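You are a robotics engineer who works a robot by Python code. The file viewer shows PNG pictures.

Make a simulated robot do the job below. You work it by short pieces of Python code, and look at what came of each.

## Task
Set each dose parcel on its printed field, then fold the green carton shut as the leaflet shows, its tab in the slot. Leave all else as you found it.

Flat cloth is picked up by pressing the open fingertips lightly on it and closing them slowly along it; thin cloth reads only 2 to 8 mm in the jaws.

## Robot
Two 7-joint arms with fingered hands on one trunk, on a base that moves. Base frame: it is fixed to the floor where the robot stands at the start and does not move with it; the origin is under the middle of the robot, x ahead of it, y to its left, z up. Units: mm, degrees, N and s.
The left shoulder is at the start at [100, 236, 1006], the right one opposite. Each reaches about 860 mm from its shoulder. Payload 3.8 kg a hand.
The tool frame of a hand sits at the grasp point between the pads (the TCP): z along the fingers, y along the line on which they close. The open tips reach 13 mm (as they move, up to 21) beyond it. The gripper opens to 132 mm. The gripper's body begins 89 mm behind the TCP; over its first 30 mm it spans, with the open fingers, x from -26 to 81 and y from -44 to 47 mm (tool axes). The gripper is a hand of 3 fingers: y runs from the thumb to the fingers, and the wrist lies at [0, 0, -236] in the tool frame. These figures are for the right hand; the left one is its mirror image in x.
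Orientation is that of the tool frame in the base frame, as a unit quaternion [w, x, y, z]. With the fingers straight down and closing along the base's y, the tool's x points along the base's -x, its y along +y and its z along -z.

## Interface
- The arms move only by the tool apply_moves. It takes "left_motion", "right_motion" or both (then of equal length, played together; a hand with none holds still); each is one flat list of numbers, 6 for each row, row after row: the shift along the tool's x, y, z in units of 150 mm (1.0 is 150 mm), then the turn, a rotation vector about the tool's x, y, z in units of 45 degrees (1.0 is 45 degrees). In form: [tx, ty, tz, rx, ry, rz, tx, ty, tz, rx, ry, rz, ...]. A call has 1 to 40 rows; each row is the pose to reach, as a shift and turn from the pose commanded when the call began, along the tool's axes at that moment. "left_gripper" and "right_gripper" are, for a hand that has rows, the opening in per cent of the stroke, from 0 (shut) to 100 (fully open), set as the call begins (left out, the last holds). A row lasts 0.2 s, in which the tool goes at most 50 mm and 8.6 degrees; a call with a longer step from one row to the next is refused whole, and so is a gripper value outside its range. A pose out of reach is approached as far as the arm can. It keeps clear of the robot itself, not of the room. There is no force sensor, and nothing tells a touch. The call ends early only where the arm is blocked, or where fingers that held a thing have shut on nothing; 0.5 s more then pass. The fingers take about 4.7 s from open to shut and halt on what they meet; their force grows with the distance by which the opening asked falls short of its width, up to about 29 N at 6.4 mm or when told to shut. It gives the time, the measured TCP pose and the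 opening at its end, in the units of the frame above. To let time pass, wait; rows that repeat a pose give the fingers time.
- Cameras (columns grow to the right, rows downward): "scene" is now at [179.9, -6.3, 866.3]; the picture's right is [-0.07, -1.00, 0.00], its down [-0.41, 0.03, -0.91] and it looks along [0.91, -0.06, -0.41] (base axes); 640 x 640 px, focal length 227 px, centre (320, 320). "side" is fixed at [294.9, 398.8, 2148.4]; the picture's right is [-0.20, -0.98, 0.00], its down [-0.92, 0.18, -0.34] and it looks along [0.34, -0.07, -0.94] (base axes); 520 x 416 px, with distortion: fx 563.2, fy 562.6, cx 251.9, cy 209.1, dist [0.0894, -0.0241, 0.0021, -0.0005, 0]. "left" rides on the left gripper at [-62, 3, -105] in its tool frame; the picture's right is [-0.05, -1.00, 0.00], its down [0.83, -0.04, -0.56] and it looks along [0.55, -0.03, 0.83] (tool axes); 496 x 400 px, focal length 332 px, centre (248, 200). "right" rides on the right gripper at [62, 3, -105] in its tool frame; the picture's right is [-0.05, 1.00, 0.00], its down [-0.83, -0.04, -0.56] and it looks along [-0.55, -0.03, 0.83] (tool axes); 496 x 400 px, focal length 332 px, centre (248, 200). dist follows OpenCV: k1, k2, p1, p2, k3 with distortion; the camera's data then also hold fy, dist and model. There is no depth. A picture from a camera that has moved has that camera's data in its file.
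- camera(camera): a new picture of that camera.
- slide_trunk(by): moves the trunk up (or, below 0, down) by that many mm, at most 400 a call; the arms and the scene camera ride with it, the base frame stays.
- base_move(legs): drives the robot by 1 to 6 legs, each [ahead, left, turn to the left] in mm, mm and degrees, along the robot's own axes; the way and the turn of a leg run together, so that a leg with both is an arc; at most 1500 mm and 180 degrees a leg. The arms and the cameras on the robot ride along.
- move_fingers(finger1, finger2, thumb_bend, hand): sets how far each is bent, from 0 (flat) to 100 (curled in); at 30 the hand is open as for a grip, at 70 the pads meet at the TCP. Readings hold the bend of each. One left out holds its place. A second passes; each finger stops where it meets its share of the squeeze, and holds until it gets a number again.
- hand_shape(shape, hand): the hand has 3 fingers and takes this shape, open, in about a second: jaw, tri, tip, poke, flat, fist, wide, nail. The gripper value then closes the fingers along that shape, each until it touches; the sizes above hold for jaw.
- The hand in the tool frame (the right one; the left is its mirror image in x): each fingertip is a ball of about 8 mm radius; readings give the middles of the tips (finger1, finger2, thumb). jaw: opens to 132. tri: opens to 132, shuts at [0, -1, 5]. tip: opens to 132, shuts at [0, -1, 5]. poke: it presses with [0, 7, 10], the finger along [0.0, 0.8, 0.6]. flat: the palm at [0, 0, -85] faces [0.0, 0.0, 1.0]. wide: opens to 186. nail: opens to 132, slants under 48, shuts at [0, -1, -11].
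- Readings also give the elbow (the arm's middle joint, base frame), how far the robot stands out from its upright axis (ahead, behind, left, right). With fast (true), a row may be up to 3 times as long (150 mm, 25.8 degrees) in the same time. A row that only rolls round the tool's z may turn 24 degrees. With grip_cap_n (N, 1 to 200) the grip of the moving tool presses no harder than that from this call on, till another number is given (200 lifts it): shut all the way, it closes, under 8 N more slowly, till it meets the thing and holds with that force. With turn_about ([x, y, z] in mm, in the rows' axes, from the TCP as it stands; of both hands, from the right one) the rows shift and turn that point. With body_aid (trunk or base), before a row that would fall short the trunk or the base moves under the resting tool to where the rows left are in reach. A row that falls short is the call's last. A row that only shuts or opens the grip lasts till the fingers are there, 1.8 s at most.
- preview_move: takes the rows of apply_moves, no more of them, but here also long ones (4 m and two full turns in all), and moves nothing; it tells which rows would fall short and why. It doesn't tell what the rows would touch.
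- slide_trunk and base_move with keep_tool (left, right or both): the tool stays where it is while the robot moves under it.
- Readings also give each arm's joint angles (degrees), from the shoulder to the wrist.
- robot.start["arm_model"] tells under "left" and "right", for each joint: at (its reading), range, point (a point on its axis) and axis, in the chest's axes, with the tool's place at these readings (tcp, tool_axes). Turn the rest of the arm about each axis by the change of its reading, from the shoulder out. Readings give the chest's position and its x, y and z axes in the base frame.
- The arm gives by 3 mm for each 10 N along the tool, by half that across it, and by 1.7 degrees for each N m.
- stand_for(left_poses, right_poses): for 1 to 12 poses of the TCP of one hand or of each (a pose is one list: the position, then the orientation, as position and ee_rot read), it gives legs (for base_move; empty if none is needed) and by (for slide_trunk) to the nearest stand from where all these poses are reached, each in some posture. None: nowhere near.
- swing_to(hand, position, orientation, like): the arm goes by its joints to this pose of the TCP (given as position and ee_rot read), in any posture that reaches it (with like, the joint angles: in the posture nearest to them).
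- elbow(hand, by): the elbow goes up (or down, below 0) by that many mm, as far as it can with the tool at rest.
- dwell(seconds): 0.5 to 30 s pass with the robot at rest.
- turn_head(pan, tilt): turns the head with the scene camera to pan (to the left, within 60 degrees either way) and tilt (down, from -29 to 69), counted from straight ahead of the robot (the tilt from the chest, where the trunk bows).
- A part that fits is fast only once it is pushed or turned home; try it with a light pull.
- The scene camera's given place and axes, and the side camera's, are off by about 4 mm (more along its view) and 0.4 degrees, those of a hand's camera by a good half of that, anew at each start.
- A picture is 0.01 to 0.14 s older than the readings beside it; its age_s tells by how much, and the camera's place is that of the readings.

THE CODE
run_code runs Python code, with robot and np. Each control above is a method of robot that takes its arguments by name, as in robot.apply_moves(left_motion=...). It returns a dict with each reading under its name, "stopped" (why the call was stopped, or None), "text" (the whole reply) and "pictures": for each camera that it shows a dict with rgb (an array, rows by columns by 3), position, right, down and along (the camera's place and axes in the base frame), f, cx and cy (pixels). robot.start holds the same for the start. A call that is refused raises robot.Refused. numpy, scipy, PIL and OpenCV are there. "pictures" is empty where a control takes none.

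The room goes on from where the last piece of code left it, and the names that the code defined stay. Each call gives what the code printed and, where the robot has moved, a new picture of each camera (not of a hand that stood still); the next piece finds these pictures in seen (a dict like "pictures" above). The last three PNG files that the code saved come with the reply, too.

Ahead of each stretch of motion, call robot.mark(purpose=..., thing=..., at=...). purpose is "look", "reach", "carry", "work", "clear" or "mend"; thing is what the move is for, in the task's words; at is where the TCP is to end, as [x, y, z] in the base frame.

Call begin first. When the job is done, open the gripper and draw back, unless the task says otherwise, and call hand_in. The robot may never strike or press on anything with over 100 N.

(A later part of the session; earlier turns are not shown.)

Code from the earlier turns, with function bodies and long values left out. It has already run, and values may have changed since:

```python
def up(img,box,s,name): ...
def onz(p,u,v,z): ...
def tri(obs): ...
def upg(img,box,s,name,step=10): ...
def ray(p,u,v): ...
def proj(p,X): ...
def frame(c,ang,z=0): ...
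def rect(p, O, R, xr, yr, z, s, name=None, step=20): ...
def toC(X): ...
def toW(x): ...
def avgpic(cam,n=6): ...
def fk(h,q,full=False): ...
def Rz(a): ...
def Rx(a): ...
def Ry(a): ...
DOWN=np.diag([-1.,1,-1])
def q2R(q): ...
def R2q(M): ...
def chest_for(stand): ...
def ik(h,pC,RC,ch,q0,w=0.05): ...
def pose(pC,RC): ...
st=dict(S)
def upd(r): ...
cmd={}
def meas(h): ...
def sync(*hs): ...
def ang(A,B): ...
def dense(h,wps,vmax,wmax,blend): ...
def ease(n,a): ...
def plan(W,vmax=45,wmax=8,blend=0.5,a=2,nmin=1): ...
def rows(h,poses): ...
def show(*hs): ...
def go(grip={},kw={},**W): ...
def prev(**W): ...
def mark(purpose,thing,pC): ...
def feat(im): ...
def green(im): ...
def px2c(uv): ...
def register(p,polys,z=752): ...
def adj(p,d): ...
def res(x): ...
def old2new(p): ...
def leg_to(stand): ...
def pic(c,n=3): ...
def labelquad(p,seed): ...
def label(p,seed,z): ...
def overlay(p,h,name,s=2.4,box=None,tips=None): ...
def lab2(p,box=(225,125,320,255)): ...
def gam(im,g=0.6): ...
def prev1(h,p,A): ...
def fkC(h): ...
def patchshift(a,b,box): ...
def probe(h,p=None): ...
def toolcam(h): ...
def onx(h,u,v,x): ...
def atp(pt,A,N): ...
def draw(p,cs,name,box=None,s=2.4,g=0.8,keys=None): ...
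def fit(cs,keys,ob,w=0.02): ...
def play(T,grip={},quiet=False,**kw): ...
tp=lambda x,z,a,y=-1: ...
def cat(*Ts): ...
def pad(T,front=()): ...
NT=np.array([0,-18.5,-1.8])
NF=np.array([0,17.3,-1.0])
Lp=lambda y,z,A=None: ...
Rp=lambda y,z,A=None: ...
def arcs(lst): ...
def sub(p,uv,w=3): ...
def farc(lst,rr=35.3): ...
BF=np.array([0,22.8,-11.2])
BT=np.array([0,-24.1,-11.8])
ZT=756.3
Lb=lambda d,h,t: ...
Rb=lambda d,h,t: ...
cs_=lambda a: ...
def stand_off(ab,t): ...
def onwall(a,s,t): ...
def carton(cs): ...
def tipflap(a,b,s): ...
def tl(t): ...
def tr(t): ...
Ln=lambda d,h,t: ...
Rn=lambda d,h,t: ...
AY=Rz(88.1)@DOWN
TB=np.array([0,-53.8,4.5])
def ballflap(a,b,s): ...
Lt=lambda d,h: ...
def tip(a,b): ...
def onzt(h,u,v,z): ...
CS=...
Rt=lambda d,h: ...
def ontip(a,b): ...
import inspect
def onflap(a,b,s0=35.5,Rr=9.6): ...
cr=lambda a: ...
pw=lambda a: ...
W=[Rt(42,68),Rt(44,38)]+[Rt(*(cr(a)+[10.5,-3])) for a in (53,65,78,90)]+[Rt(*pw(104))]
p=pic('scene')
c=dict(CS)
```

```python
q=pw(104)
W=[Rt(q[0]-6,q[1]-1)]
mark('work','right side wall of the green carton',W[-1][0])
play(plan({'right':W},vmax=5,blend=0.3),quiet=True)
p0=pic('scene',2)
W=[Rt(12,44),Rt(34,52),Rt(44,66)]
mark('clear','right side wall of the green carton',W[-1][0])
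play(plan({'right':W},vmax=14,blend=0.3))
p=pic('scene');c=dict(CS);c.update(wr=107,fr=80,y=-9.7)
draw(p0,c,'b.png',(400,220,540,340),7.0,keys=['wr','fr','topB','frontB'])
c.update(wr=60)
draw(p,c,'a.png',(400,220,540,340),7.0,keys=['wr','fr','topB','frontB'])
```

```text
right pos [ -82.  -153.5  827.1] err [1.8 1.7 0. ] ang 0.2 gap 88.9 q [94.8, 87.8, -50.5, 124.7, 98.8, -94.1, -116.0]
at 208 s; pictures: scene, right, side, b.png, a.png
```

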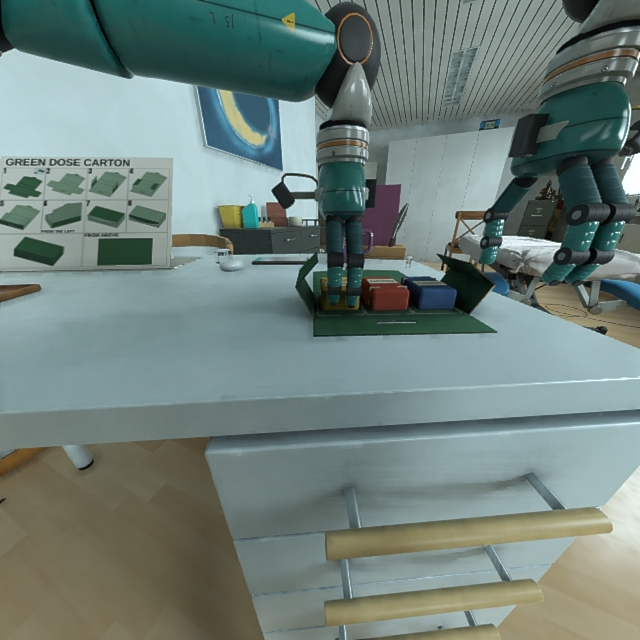

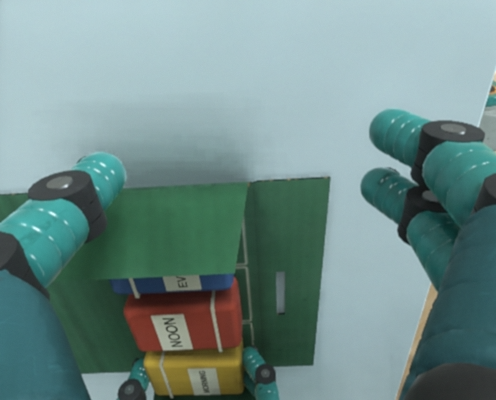

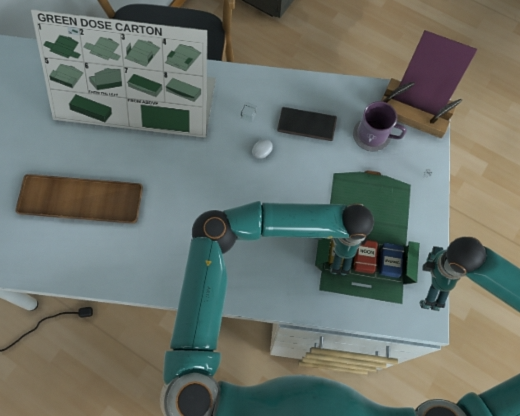

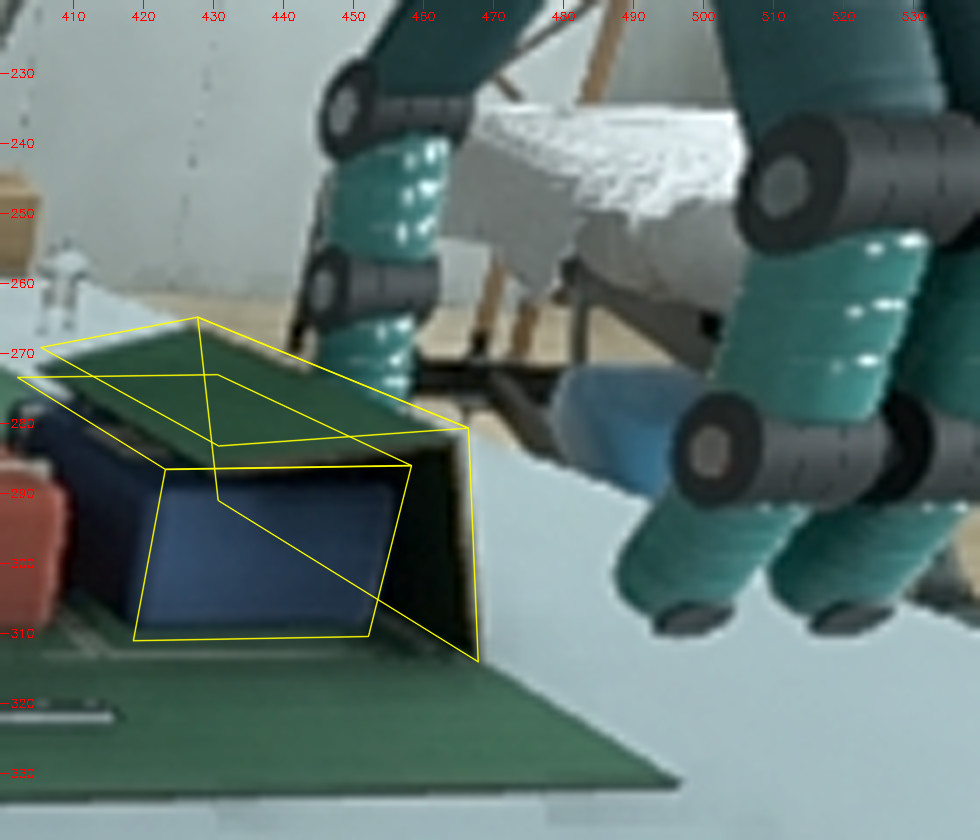

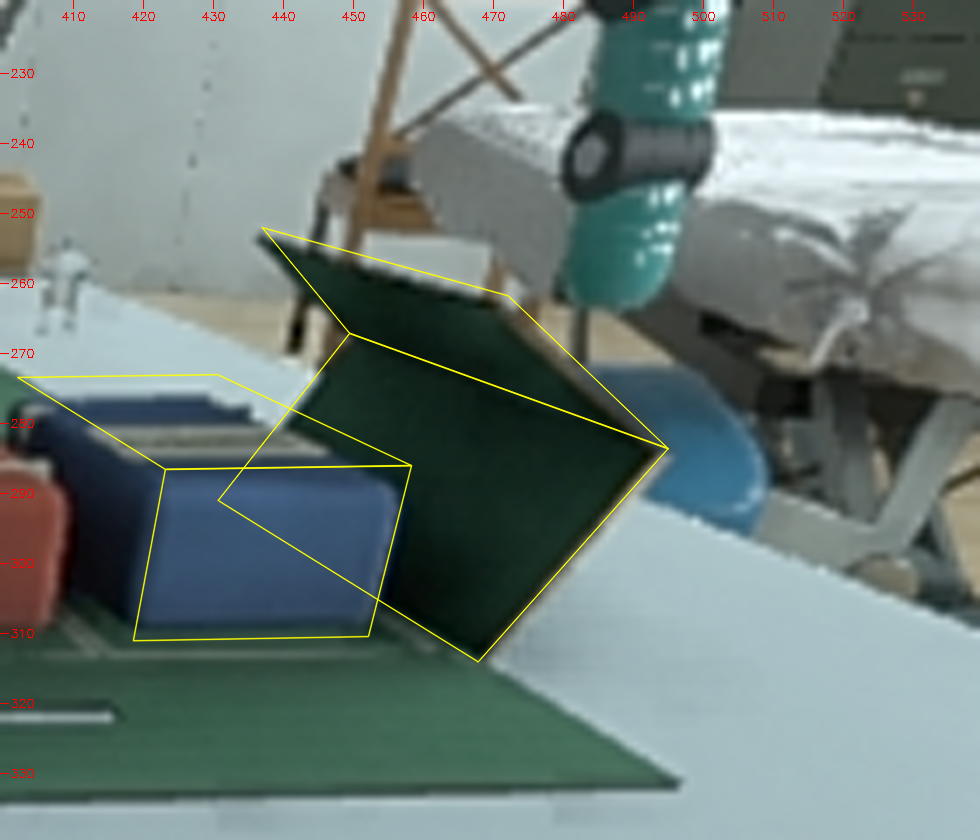

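```python
CS.update(wr=61,fr=80)
print(NT,NF,BT,BF,TB)
am=robot.start['arm_model']
for h in('left','right'):
    J=am[h]['joints'] if isinstance(am[h],dict) and 'joints' in am[h] else am[h]
    try: print(h,[j['range'] for j in J])
    except Exception as e: print(am[h])
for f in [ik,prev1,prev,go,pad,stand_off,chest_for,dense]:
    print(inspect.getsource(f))
print({k:v for k,v in st.items() if 'finger' in k or 'bend' in k or 'elbow' in k or 'joint' in k})
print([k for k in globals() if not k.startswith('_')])
```

```text
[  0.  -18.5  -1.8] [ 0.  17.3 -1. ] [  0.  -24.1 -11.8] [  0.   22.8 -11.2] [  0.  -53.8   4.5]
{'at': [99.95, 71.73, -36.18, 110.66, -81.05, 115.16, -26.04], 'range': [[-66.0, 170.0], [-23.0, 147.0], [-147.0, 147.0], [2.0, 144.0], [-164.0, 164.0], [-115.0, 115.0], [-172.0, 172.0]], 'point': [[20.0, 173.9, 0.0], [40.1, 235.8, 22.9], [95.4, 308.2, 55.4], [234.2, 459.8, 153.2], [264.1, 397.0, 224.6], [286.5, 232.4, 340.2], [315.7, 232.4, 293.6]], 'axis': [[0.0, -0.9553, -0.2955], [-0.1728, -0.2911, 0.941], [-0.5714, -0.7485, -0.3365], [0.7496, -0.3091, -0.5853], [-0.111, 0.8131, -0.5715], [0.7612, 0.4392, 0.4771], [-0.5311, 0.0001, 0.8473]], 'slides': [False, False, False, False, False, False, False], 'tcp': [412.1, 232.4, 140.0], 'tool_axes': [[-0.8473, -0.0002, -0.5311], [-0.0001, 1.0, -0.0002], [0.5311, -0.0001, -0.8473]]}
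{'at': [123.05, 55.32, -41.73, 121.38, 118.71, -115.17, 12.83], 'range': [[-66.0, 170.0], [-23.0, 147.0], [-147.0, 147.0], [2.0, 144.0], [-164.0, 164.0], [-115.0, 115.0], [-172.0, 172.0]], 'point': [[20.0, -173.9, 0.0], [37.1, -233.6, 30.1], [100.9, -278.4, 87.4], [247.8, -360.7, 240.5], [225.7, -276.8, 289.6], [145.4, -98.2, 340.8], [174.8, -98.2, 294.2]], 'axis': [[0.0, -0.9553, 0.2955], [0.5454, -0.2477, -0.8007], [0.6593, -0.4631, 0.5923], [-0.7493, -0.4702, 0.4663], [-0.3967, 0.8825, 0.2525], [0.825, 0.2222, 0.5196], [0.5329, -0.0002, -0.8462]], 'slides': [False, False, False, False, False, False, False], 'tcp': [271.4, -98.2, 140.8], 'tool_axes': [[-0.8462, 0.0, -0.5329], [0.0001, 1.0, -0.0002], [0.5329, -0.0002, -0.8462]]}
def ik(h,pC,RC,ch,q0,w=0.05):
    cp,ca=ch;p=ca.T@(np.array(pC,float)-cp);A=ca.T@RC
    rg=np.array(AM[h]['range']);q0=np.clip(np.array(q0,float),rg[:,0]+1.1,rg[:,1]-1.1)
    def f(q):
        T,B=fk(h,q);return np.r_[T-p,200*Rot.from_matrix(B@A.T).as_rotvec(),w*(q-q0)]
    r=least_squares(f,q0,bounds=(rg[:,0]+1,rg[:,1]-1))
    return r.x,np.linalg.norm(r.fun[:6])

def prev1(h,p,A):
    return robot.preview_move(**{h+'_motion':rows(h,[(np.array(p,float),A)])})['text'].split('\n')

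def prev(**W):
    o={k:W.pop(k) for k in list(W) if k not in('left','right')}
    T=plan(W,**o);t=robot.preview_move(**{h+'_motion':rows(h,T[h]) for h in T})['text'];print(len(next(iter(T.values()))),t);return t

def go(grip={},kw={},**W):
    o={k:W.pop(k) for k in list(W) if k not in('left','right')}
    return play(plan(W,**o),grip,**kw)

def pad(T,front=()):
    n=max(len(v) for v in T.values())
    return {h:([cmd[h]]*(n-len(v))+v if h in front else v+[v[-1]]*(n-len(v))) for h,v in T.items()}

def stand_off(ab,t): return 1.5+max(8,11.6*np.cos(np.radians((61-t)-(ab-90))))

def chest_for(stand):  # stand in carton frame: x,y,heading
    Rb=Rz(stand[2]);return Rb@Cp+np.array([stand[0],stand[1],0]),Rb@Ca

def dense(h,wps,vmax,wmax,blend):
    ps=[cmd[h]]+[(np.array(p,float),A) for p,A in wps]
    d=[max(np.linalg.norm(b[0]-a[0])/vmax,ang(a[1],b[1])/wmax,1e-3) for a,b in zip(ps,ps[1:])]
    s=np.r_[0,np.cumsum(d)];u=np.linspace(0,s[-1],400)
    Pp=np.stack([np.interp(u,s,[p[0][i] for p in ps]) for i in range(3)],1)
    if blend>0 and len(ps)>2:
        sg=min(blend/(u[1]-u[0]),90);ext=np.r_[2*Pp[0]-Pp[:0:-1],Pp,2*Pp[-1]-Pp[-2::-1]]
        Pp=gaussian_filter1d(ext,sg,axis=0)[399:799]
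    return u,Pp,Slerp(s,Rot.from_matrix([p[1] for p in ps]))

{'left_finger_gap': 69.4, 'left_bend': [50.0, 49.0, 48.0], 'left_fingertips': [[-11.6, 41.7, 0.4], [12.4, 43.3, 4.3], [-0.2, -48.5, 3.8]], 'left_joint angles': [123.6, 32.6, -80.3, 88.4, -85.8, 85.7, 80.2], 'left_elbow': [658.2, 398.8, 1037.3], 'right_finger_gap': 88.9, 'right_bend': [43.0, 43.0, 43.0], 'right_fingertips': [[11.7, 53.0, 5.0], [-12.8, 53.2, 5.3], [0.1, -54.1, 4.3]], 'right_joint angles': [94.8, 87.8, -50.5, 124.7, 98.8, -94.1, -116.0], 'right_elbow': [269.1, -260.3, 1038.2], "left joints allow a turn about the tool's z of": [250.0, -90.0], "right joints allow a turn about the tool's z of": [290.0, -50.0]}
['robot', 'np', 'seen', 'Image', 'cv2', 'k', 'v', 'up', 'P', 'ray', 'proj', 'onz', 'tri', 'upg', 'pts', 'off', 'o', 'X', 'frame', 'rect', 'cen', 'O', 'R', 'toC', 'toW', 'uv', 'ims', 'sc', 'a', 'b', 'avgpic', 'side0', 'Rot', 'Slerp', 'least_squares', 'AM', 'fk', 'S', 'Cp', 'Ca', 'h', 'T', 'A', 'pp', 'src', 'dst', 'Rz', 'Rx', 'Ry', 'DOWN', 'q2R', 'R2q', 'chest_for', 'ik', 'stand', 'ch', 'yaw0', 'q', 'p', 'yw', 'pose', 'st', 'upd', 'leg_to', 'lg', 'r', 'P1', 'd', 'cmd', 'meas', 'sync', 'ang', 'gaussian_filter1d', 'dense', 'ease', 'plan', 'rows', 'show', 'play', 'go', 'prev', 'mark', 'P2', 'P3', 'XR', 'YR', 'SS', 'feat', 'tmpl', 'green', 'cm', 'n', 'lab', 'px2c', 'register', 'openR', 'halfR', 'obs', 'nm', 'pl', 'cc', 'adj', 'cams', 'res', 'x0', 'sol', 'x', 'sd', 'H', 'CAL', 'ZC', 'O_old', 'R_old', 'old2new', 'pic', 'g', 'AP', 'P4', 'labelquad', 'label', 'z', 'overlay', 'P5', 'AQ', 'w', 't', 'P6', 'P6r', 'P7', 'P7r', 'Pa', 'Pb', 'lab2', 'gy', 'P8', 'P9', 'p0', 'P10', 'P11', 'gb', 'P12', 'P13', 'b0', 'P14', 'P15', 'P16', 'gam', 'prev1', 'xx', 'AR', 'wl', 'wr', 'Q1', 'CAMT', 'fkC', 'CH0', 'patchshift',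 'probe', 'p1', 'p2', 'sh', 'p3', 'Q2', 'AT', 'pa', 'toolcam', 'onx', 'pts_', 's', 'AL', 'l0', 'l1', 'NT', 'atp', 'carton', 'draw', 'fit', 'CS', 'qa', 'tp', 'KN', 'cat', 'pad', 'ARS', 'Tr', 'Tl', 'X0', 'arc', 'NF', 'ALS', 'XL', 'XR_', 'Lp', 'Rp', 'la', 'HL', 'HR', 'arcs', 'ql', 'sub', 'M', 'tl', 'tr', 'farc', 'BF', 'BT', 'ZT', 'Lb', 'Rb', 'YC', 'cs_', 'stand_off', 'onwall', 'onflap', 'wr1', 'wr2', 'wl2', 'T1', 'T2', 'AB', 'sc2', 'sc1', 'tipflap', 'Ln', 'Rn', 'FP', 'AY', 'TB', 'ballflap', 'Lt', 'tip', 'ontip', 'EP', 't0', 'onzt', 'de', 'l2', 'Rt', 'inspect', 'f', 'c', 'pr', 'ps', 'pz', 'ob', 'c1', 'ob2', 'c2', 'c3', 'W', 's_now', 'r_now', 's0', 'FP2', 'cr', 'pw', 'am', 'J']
at 208 s; pictures: none, as the robot has not moved
```

```python
def cC(p,cs=None):
    cs=cs or CS
    return Rz(cs['yaw'])@np.array([p[0],p[1],0.])+np.array([cs['x'],cs['y'],ZT+p[2]])
OFF={'left':np.array([0,1.5,0.5]),'right':np.array([2,0,-0.5])}
def ALp(t): return Rz(CS['yaw'])@Rx(-t)@Rz(90)@DOWN@Rz(5.95)
MP=np.array([6.1,-0.5,4.5])
def Lq(x,y,h,t): return atp(cC((x,y,h))-OFF['left'],ALp(t),MP)
def ARp(t): return Rz(CS['yaw'])@Ry(-t)@Rz(90)@DOWN
def Rq(x,y,h,t,pt): return atp(cC((x,y,h))-OFF['right'],ARp(t),pt)
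print(ARp(35)[:,2],ALp(20)[:,2])
print(prev1('left',*Lq(0,120.8,42,20)))
ch=chest_for((-518,108,0))
for y,t in((58,35),(70,35),(58,32),(70,38)):
    P_=Rq(-113,y,8.7,t,BF);print(y,t,np.round(P_[0]),prev1('right',*P_),ik('right',*P_,ch,st['right_joint angles']))
```

```text
[ 0.6 -0.  -0.8] [-0.  -0.3 -0.9]
['every row is in reach', 'left fingertips at the last pose, as now bent (base frame): [[618.0, 189.0, 794.0], [606.0, 168.0, 798.0], [693.0, 138.0, 798.0]]']
58 35 [-114.   50.  769.] ['right hand would fall short: row 1 (row 1: joint 4, 6 at its end (1 is at the shoulder); short by 65.0 mm and 11.0 degrees; another posture of the arm reaches the last pose; with body_aid the robot looks for a place from which the rows are in reach)', 'right fingertips at the last pose, as now bent (base frame): [[501.0, 129.0, 735.0], [509.0, 152.0, 735.0], [587.0, 110.0, 797.0]]'] (array([ 102.9,   41.9,  -73.8,  143. ,   47.5, -114. ,  -63.7]), np.float64(1.8268503870719728))
70 35 [-114.   62.  769.] ['every row is in reach', 'right fingertips at the last pose, as now bent (base frame): [[505.0, 140.0, 735.0], [514.0, 163.0, 735.0], [591.0, 121.0, 797.0]]'] (array([ 104. ,   40. ,  -74.6,  141.7,   47.6, -114. ,  -62.7]), np.float64(0.14528693648832386))
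58 32 [-114.   50.  768.] ['every row is in reach', 'right fingertips at the last pose, as now bent (base frame): [[499.0, 130.0, 736.0], [508.0, 152.0, 736.0], [588.0, 109.0, 793.0]]'] (array([ 100. ,   42.4,  -69.6,  142.2,   49.4, -114. ,  -67. ]), np.float64(0.1249750023338804))
70 38 [-114.   62.  771.] ['right hand would fall short: row 1 (row 1: joint 4, 6 at its end (1 is at the shoulder); short by 80.0 mm and 14.0 degrees; another posture of the arm reaches the last pose; with body_aid the robot looks for a place from which the rows are in reach)', 'right fingertips at the last pose, as now bent (base frame): [[507.0, 140.0, 734.0], [515.0, 162.0, 734.0], [589.0, 122.0, 801.0]]'] (array([ 107. ,   39.5,  -79.1,  142.8,   45.7, -114. ,  -59.1]), np.float64(0.1697223350941622))
at 208 s; pictures: scene, side
```

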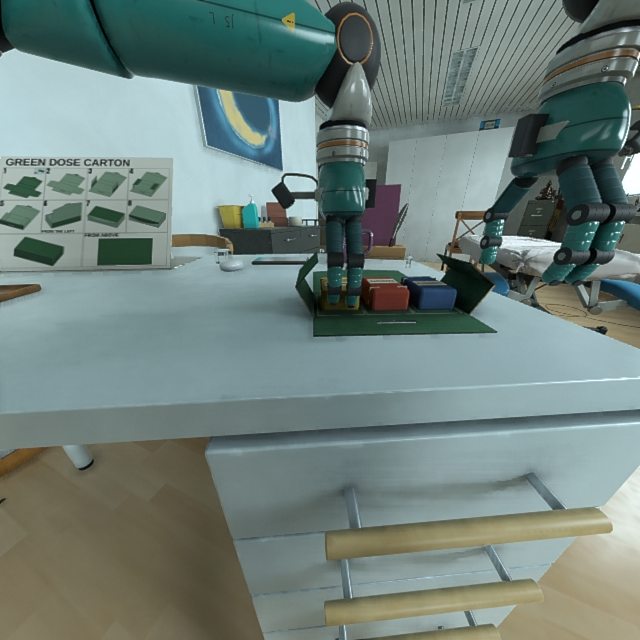

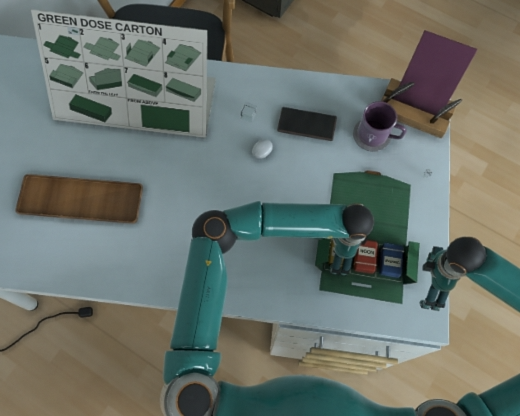

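```python
BF3=np.array([0,27.4,-11.2]);BT3=np.array([0,-28.7,-11.8])
pl=cmd['left'][0]
T1={'left':[(pl+[0,0,1.5],AY),(pl+[0,0,2.5],AY),(pl+[0,0,2.7],AY),(pl+[0,0,2.9],AY),(pl+[0,0,3.5],AY),(pl+[0,0,5],AY)]}
sv=cmd['left'];cmd['left']=T1['left'][-1]
T2=plan({'left':[(pl+[0,4,22],AY),Lq(0,92,42,8),Lq(0,120.8,42,20)]},vmax=8,wmax=4,blend=0.8);cmd['left']=sv
TR=plan({'right':[(np.array([-108,-140,852.]),ARp(0)),(np.array([-116,-70,850.]),ARp(2)),(np.array([-116,0,825.]),ARp(14)),Rq(-113,64,22,30,BF3)]},vmax=14,wmax=4,blend=1.0)
T=pad({'left':T1['left']+T2['left'],'right':TR['right']},front=('right',))
print(len(T1['left'])+len(T2['left']),len(TR['right']))
mark('reach','left side wall and front wall of the green carton',T['right'][-1][0])
play(T,grip={'left':88,'right':30})
print(st['left_fingertips'],st['right_fingertips'])
pl_=pic('left');draw(pl_,CS,'a.png',None,2.0);pr=pic('right');draw(pr,CS,'b.png',None,2.0)
```

```text
18 21
left pos [-23.4 118.3 799.8] err [-1.6  2.7 -0.1] ang 0.2 gap 116.0 q [113.7, 55.3, -72.1, 105.6, -82.6, 71.0, 66.7]
right pos [-107.1   55.5  780.5] err [ 2.4  0.  -2.3] ang 0.2 gap 39.9 q [115.0, 46.5, -79.1, 140.7, 60.0, -102.0, -60.1]
[[-12.2, 65.1, 5.6], [11.9, 66.1, 4.7], [-0.5, -67.1, 5.2]] [[11.6, 28.6, -11.2], [-12.3, 26.8, -10.2], [0.1, -29.2, -11.9]]
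at 212 s; pictures: scene, right, left, side, a.png, b.png
```

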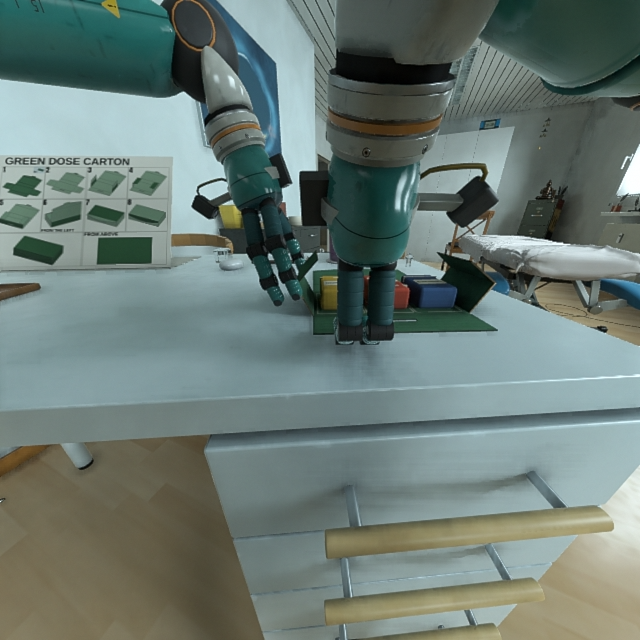

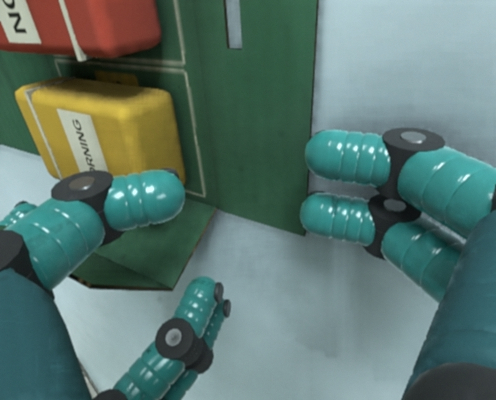

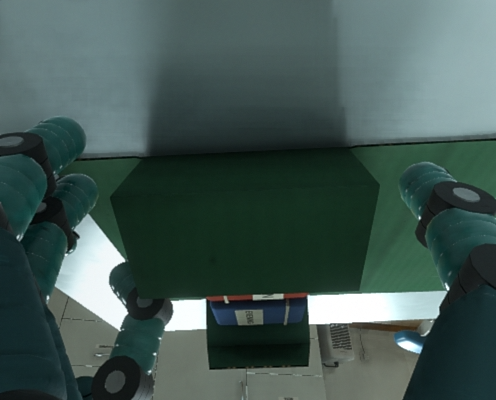

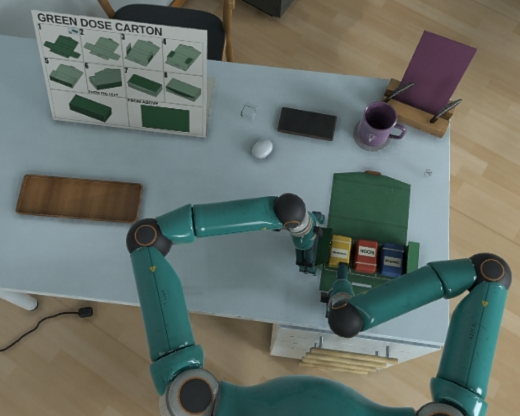

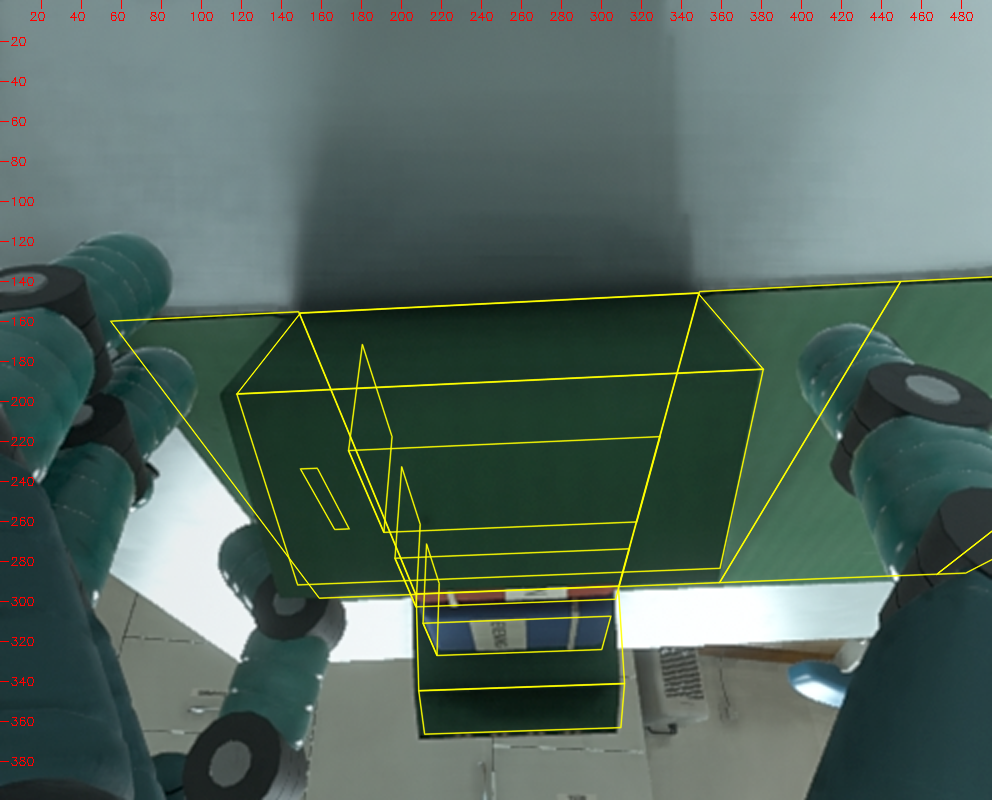

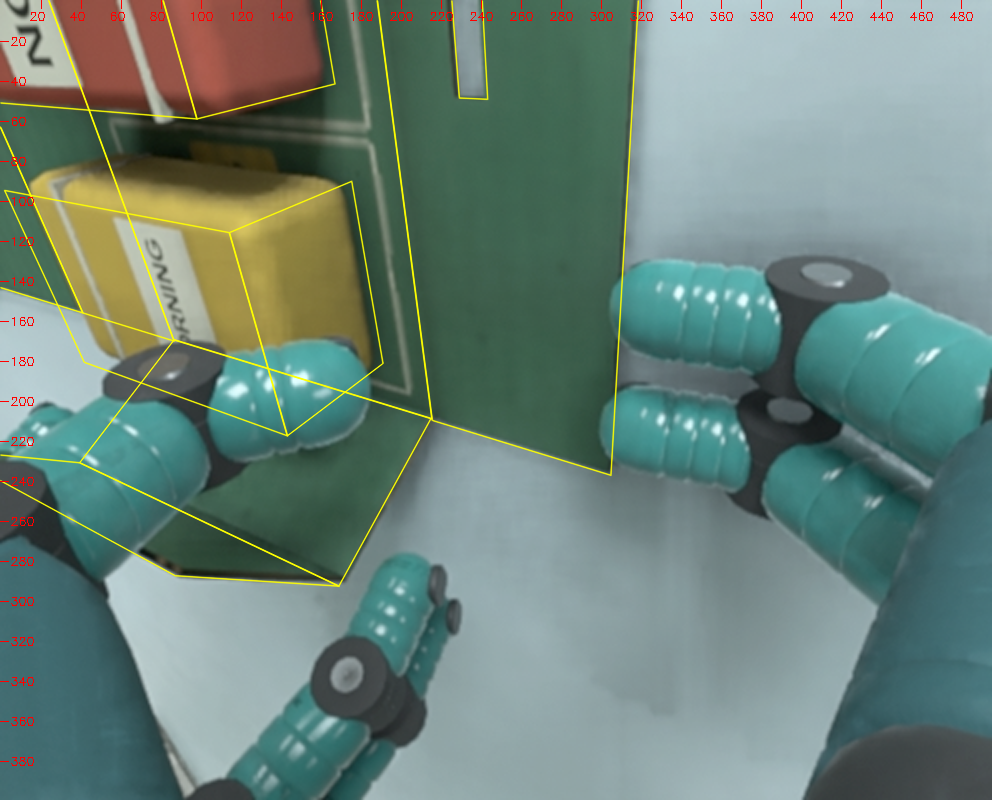

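```python
pz=pic('scene',5);ps=pic('side',8)
c=fit(CS,['x','y','z','yaw','wl','fl'],[(pl_,'wl',0,(143,157.5)),(pl_,'wl',3,(349,147.5)),(pl_,'wl',1,(109.5,197)),(pl_,'wl',2,(379.5,183)),(pl_,'fl',1,(139,298.5)),(pl_,'fl',2,(360,290))])
print(toC(pl_['position']),pl_['rgb'].shape)
def tipsC(h): return [cmd[h][0]+OFF[h]+cmd[h][1]@np.array(t) for t in st[h+'_fingertips']]
for t in tipsC('left'): print(np.round(t,1),proj(pl_,toW(t)),proj(pr,toW(t)),proj(pz,toW(t)))
print(carton(c)['wl'])
draw(ps,CS,'a.png',(310,220,430,300),9,keys=['topY','topN','topB','base'])
draw(pz,CS,'b.png',(255,235,365,345),8,keys=['topY','frontY','wl','fl','fw'])
```

```text
{'x': -27.0, 'y': -8.8, 'yaw': -1.5, 'flap': 0, 'tab': 94.8, 'wr': 61, 'fr': 80, 'wl': 62.1, 'fl': 68.8, 'roll': 0, 'z': 760.4} rms 0.86
[-16.1 211.8 877.3] (400, 496, 3)
[-84.9 134.7 788.7] [[ 66.4 138.7]] [[209.2 316. ]] [[275.9 295.3]]
[-89.  112.7 797.7] [[ 78.2 196.6]] [[198.  302.9]] [[294.3 288.4]]
[ 44.7 107.2 797.8] [[421. 183.]] [[ 23.9 219.6]] [[300.9 265.5]]
[[-75.   94.  760.4]
 [-74.5 115.7 801.5]
 [ 26.9 113.1 801.5]
 [ 26.3  91.3 760.4]]
at 212 s; pictures: a.png, b.png
```

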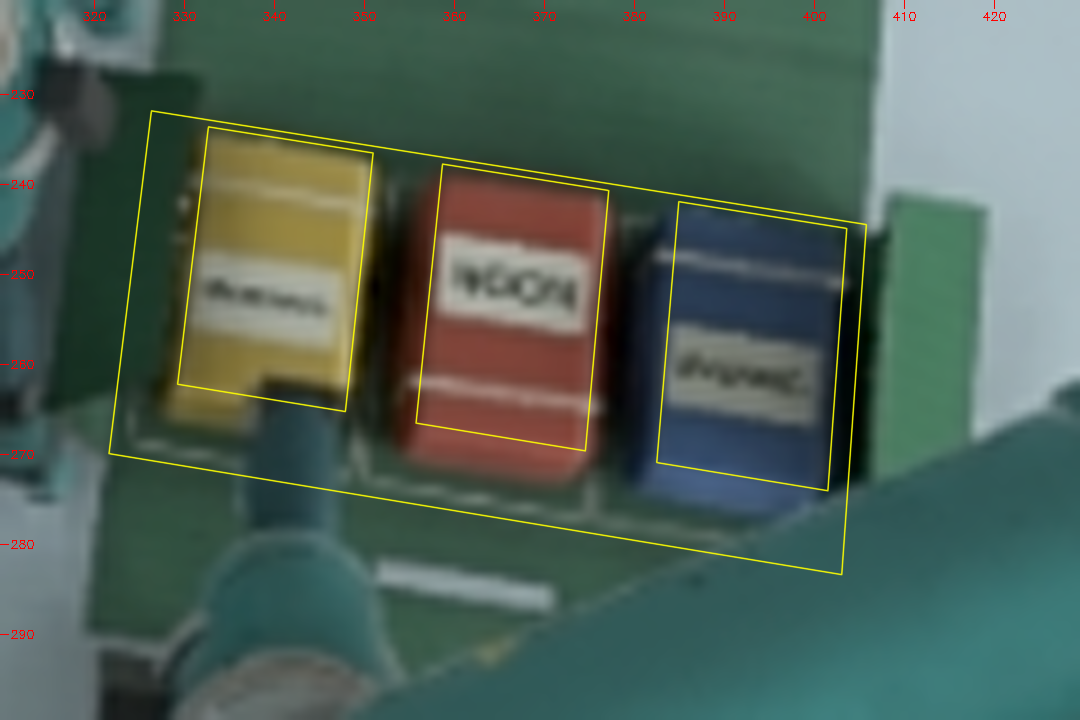

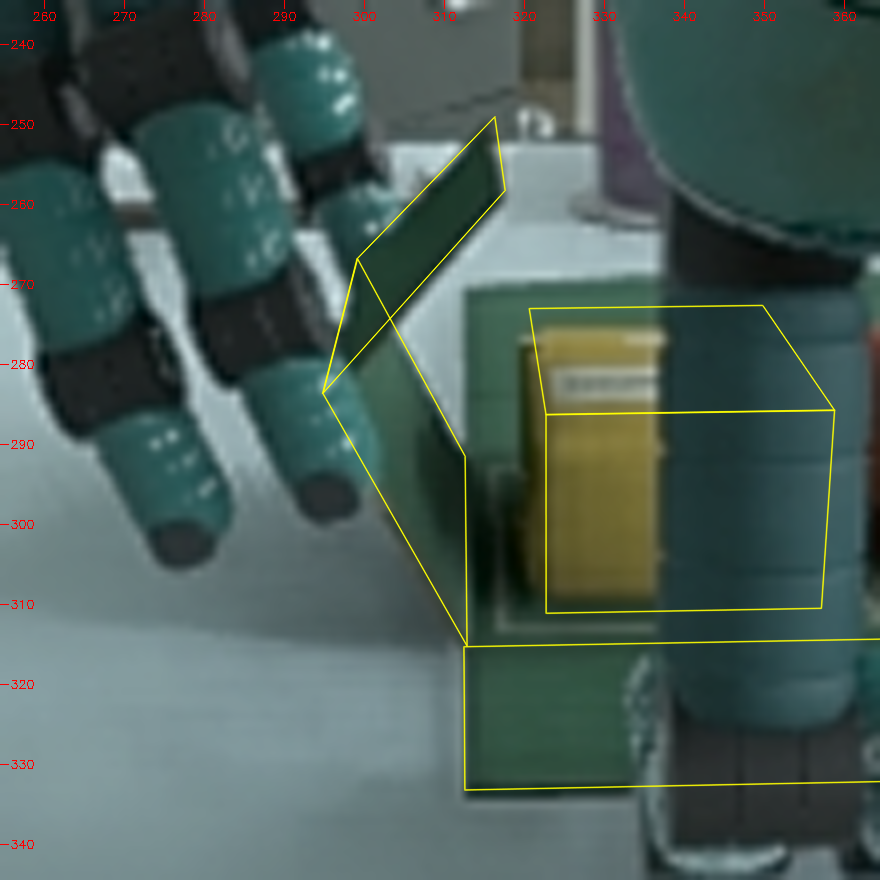

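```python
XL=-1.5
mark('reach','left side wall of the green carton',Lq(XL,120.8,42,20)[0])
play(plan({'left':[Lq(XL,120.8,42,20)]},vmax=1,nmin=5),grip={'left':72},grip_cap_n=8)
print(st['left_fingertips'],st['left_bend'])
pz=pic('scene',3);draw(pz,CS,'b.png',(255,235,365,345),8,keys=['wl','fl','fw'])
```

```text
left pos [-23.9 117.1 799.5] err [-0.5  1.6 -0.4] ang 0.2 gap 93.0 q [113.6, 55.4, -72.1, 105.9, -82.8, 70.9, 67.0]
[[-12.5, 52.1, 5.8], [12.3, 57.1, 4.9], [0.4, -56.5, 3.5]] [44.0, 40.0, 42.0]
at 215 s; pictures: scene, left, side, b.png
```

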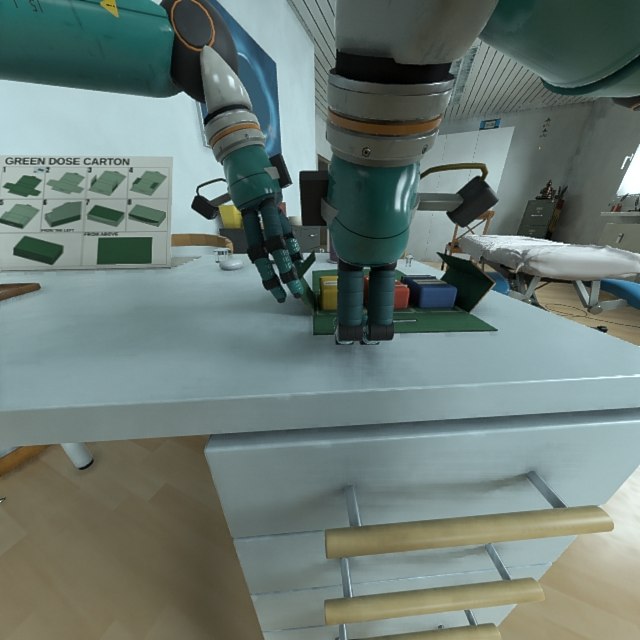

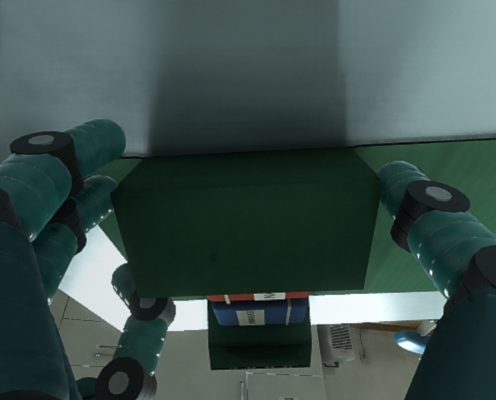

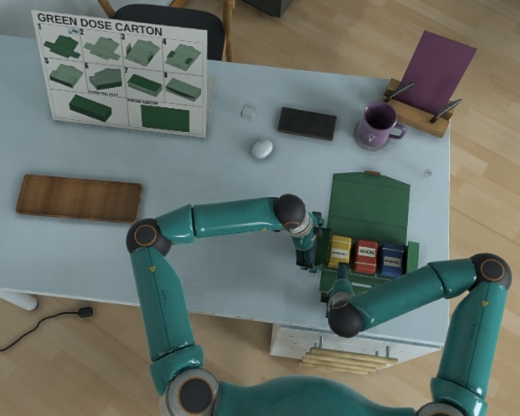

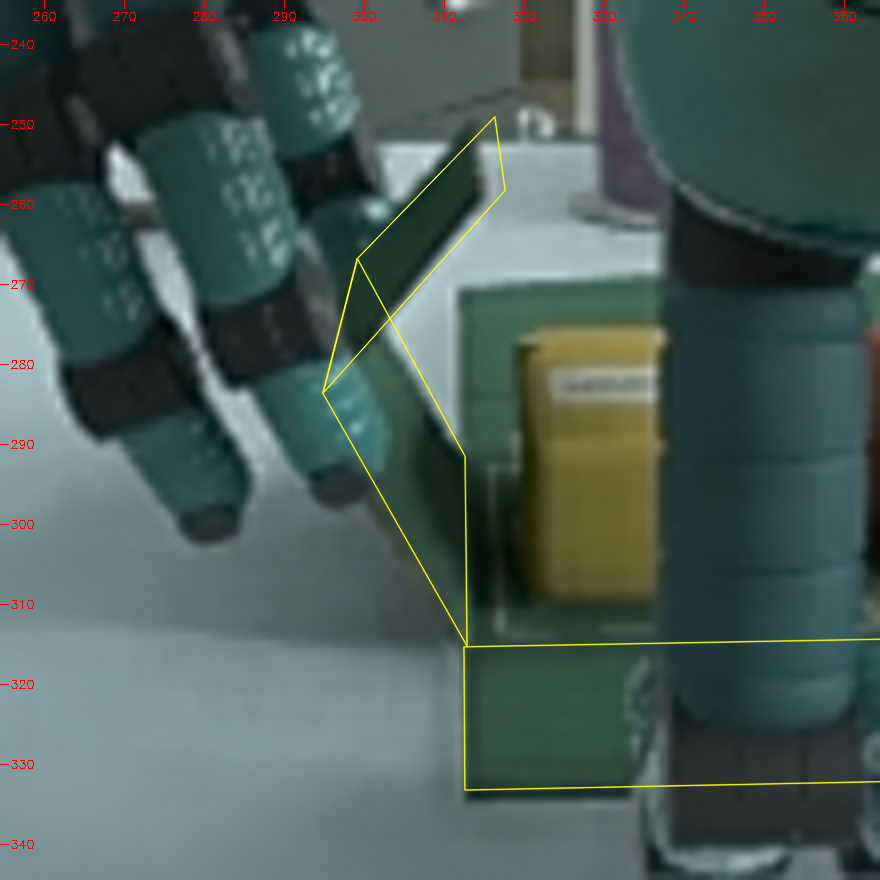

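```python
def Lroll(r,dx=0,dz=0):
    v=Rx(r)@np.array([0,120.8+102,42.]);return Lq(XL+dx,v[1]-102,v[2]+dz,20-r)
mark('work','front wall of the green carton',Lroll(7.2)[0])
play(plan({'left':[Lroll(3.6),Lroll(7.2)],'right':[Rq(-113,64,11,30,BF3)]},vmax=5,blend=0.3))
print(st['left_fingertips'])
c=dict(CS);c.update(roll=7.2)
pz=pic('scene',3);draw(pz,c,'a.png',(255,215,515,365),4,keys=['wl','fl','fw','wr','fr'])
pr=pic('right');draw(pr,c,'b.png',None,2.0,keys=['fw','slot','base'])
```

```text
left pos [-25.3 109.8 827.6] err [-1.7  1.6 -0.8] ang 0.3 gap 94.3 q [120.0, 51.0, -73.2, 102.6, -81.1, 79.1, 70.3]
right pos [-108.6   55.8  773.1] err [1.  0.3 1.3] ang 0.5 gap 38.9 q [116.7, 46.3, -82.7, 140.2, 59.4, -99.3, -58.8]
[[-11.6, 56.0, 4.5], [12.1, 55.3, 5.1], [0.4, -56.5, 3.5]]
at 217 s; pictures: scene, right, left, side, a.png, b.png
```

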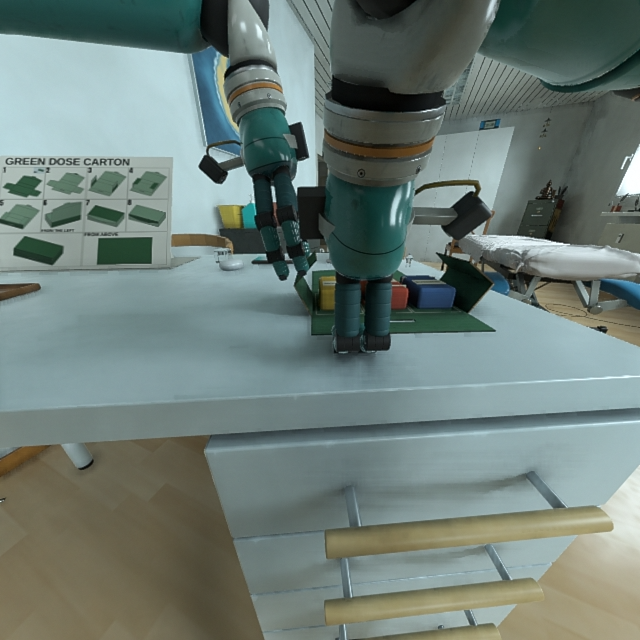

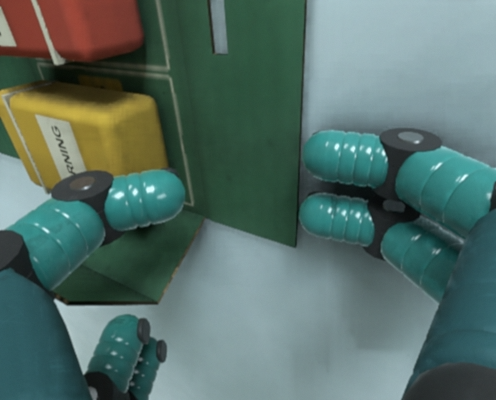

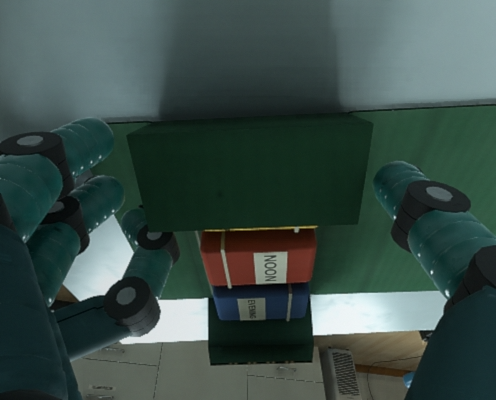

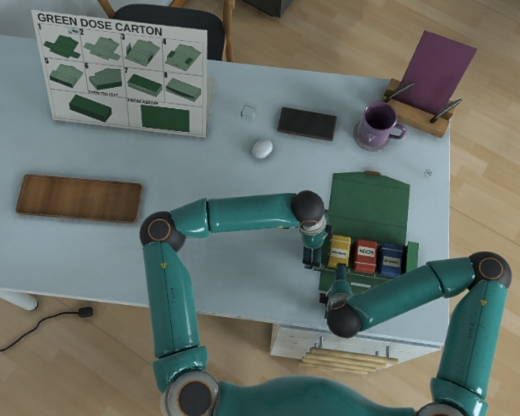

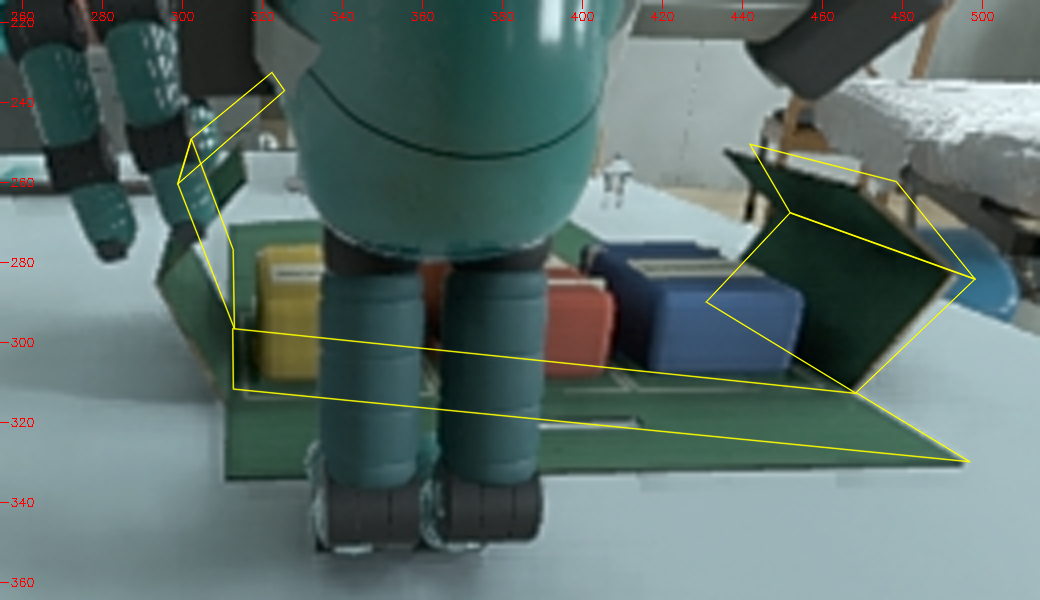

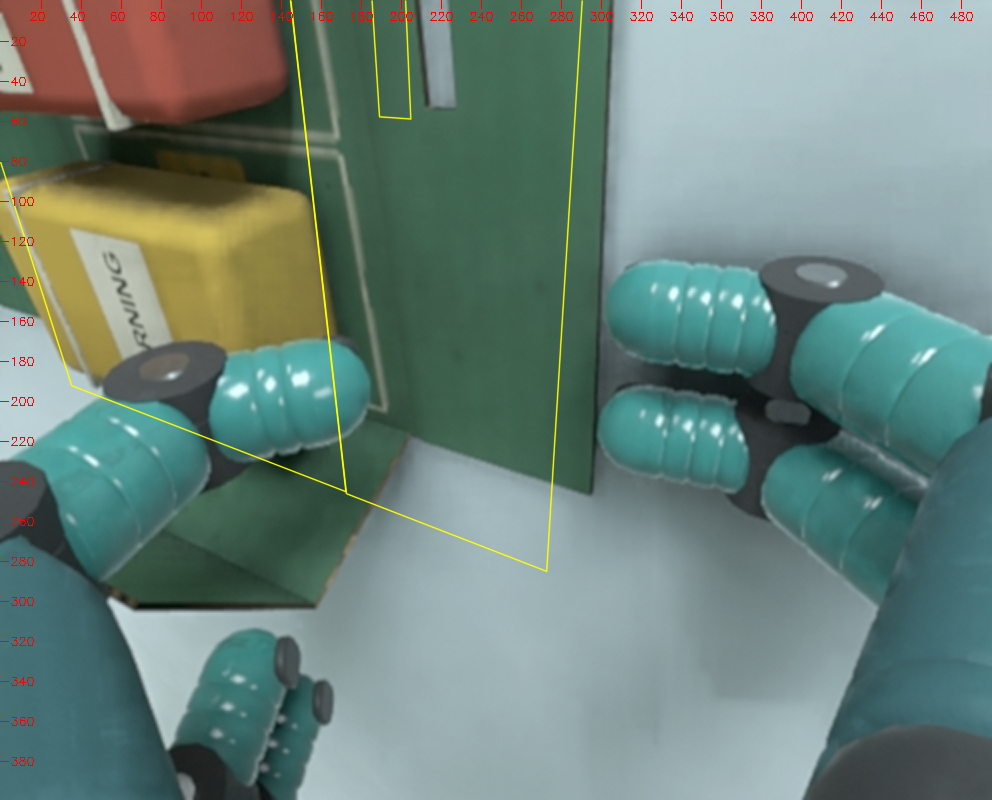

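```python
CS.update(y=-9.8)
YP,HP=121.6,40.5
mark('mend','left side wall of the green carton',Lq(XL,YP,HP,20)[0])
play(plan({'left':[Lq(XL,116,62,15),Lq(XL,YP,HP,20)]},vmax=7,blend=0.4),grip={'left':86},quiet=True)
p0=pic('left',2)
play(plan({'left':[Lq(XL-0.5,YP,HP,20)]},vmax=1,nmin=6),grip={'left':60},grip_cap_n=15)
print(st['left_fingertips'],st['left_bend'])
pz=pic('scene',3);draw(pz,CS,'b.png',(255,235,365,345),8,keys=['wl','fl','fw'])
pr=pic('right');draw(pr,CS,'a.png',(30,190,270,400),4.0,keys=['wl','fl'])
```

```text
STOPPED: stopped in row 4 (left hand): the held thing left the tool; the commanded pose is now the measured one
left pos [-24.7 120.4 798.7] err [-0.8  2.8  0.3] ang 0.1 gap 78.5 q [113.0, 55.6, -71.7, 106.2, -82.9, 71.1, 66.9]
Traceback (most recent call last):
  File "code92", line 6, in <module>
    play(plan({'left':[Lq(XL-0.5,YP,HP,20)]},vmax=1,nmin=6),grip={'left':60},grip_cap_n=15)
    ~~~~^^^^^^^^^^^^^^^^^^^^^^^^^^^^^^^^^^^^^^^^^^^^^^^^^^^^^^^^^^^^^^^^^^^^^^^^^^^^^^^^^^^
  File "code42", line 17, in play
    show(*T);sync(*T);raise RuntimeError(str(ex))
                      ^^^^^^^^^^^^^^^^^^^^^^^^^^^
RuntimeError: ['stopped in row 4 (left hand): the held thing left the tool; the commanded pose is now the measured one']
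at 221 s; pictures: scene, left, side
```

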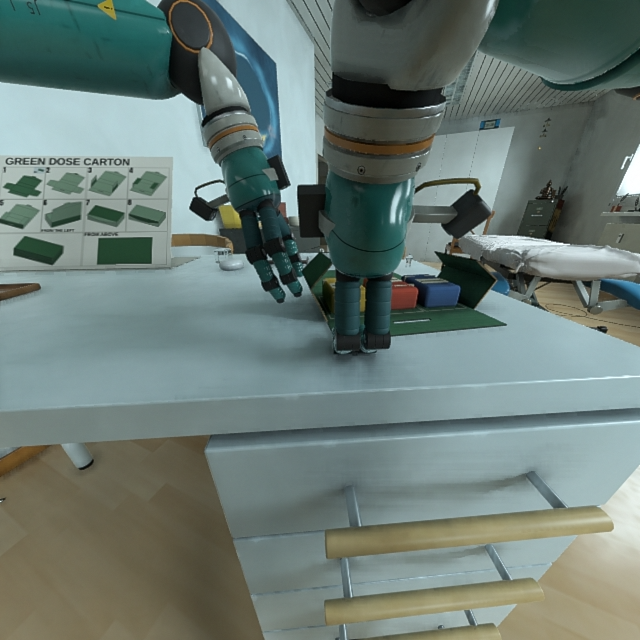

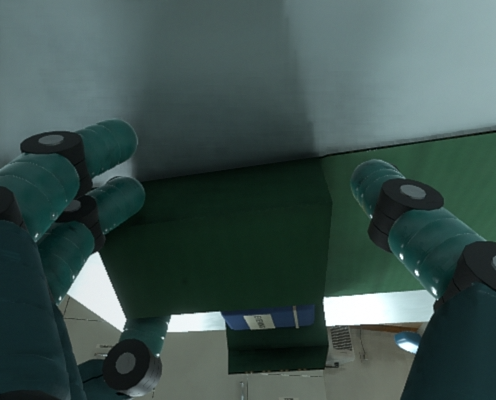

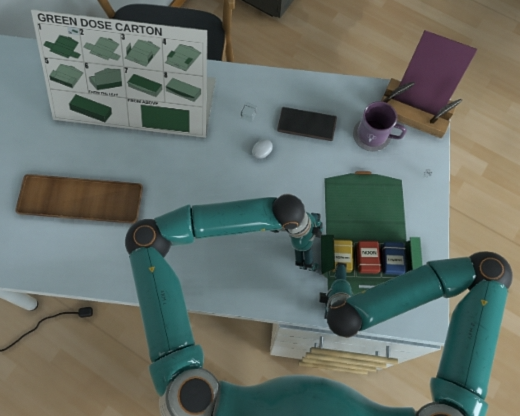

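```python
pz=pic('scene',5);ps=pic('side',8);pr=pic('right');pl_=pic('left')
upg(gam(pz['rgb'],0.8),(255,225,525,365),4,'a.png',20)
upg(gam(ps['rgb'],0.8),(295,160,435,320),6,'b.png',10)
upg(gam(pr['rgb'],0.8),(0,0,496,400),2,'c.png',20)
print(st['left_fingertips'])
```

```text
[[-13.1, 48.5, 5.8], [12.6, 47.9, 5.5], [-0.5, -48.0, 4.1]]
at 221 s; pictures: a.png, b.png, c.png
```

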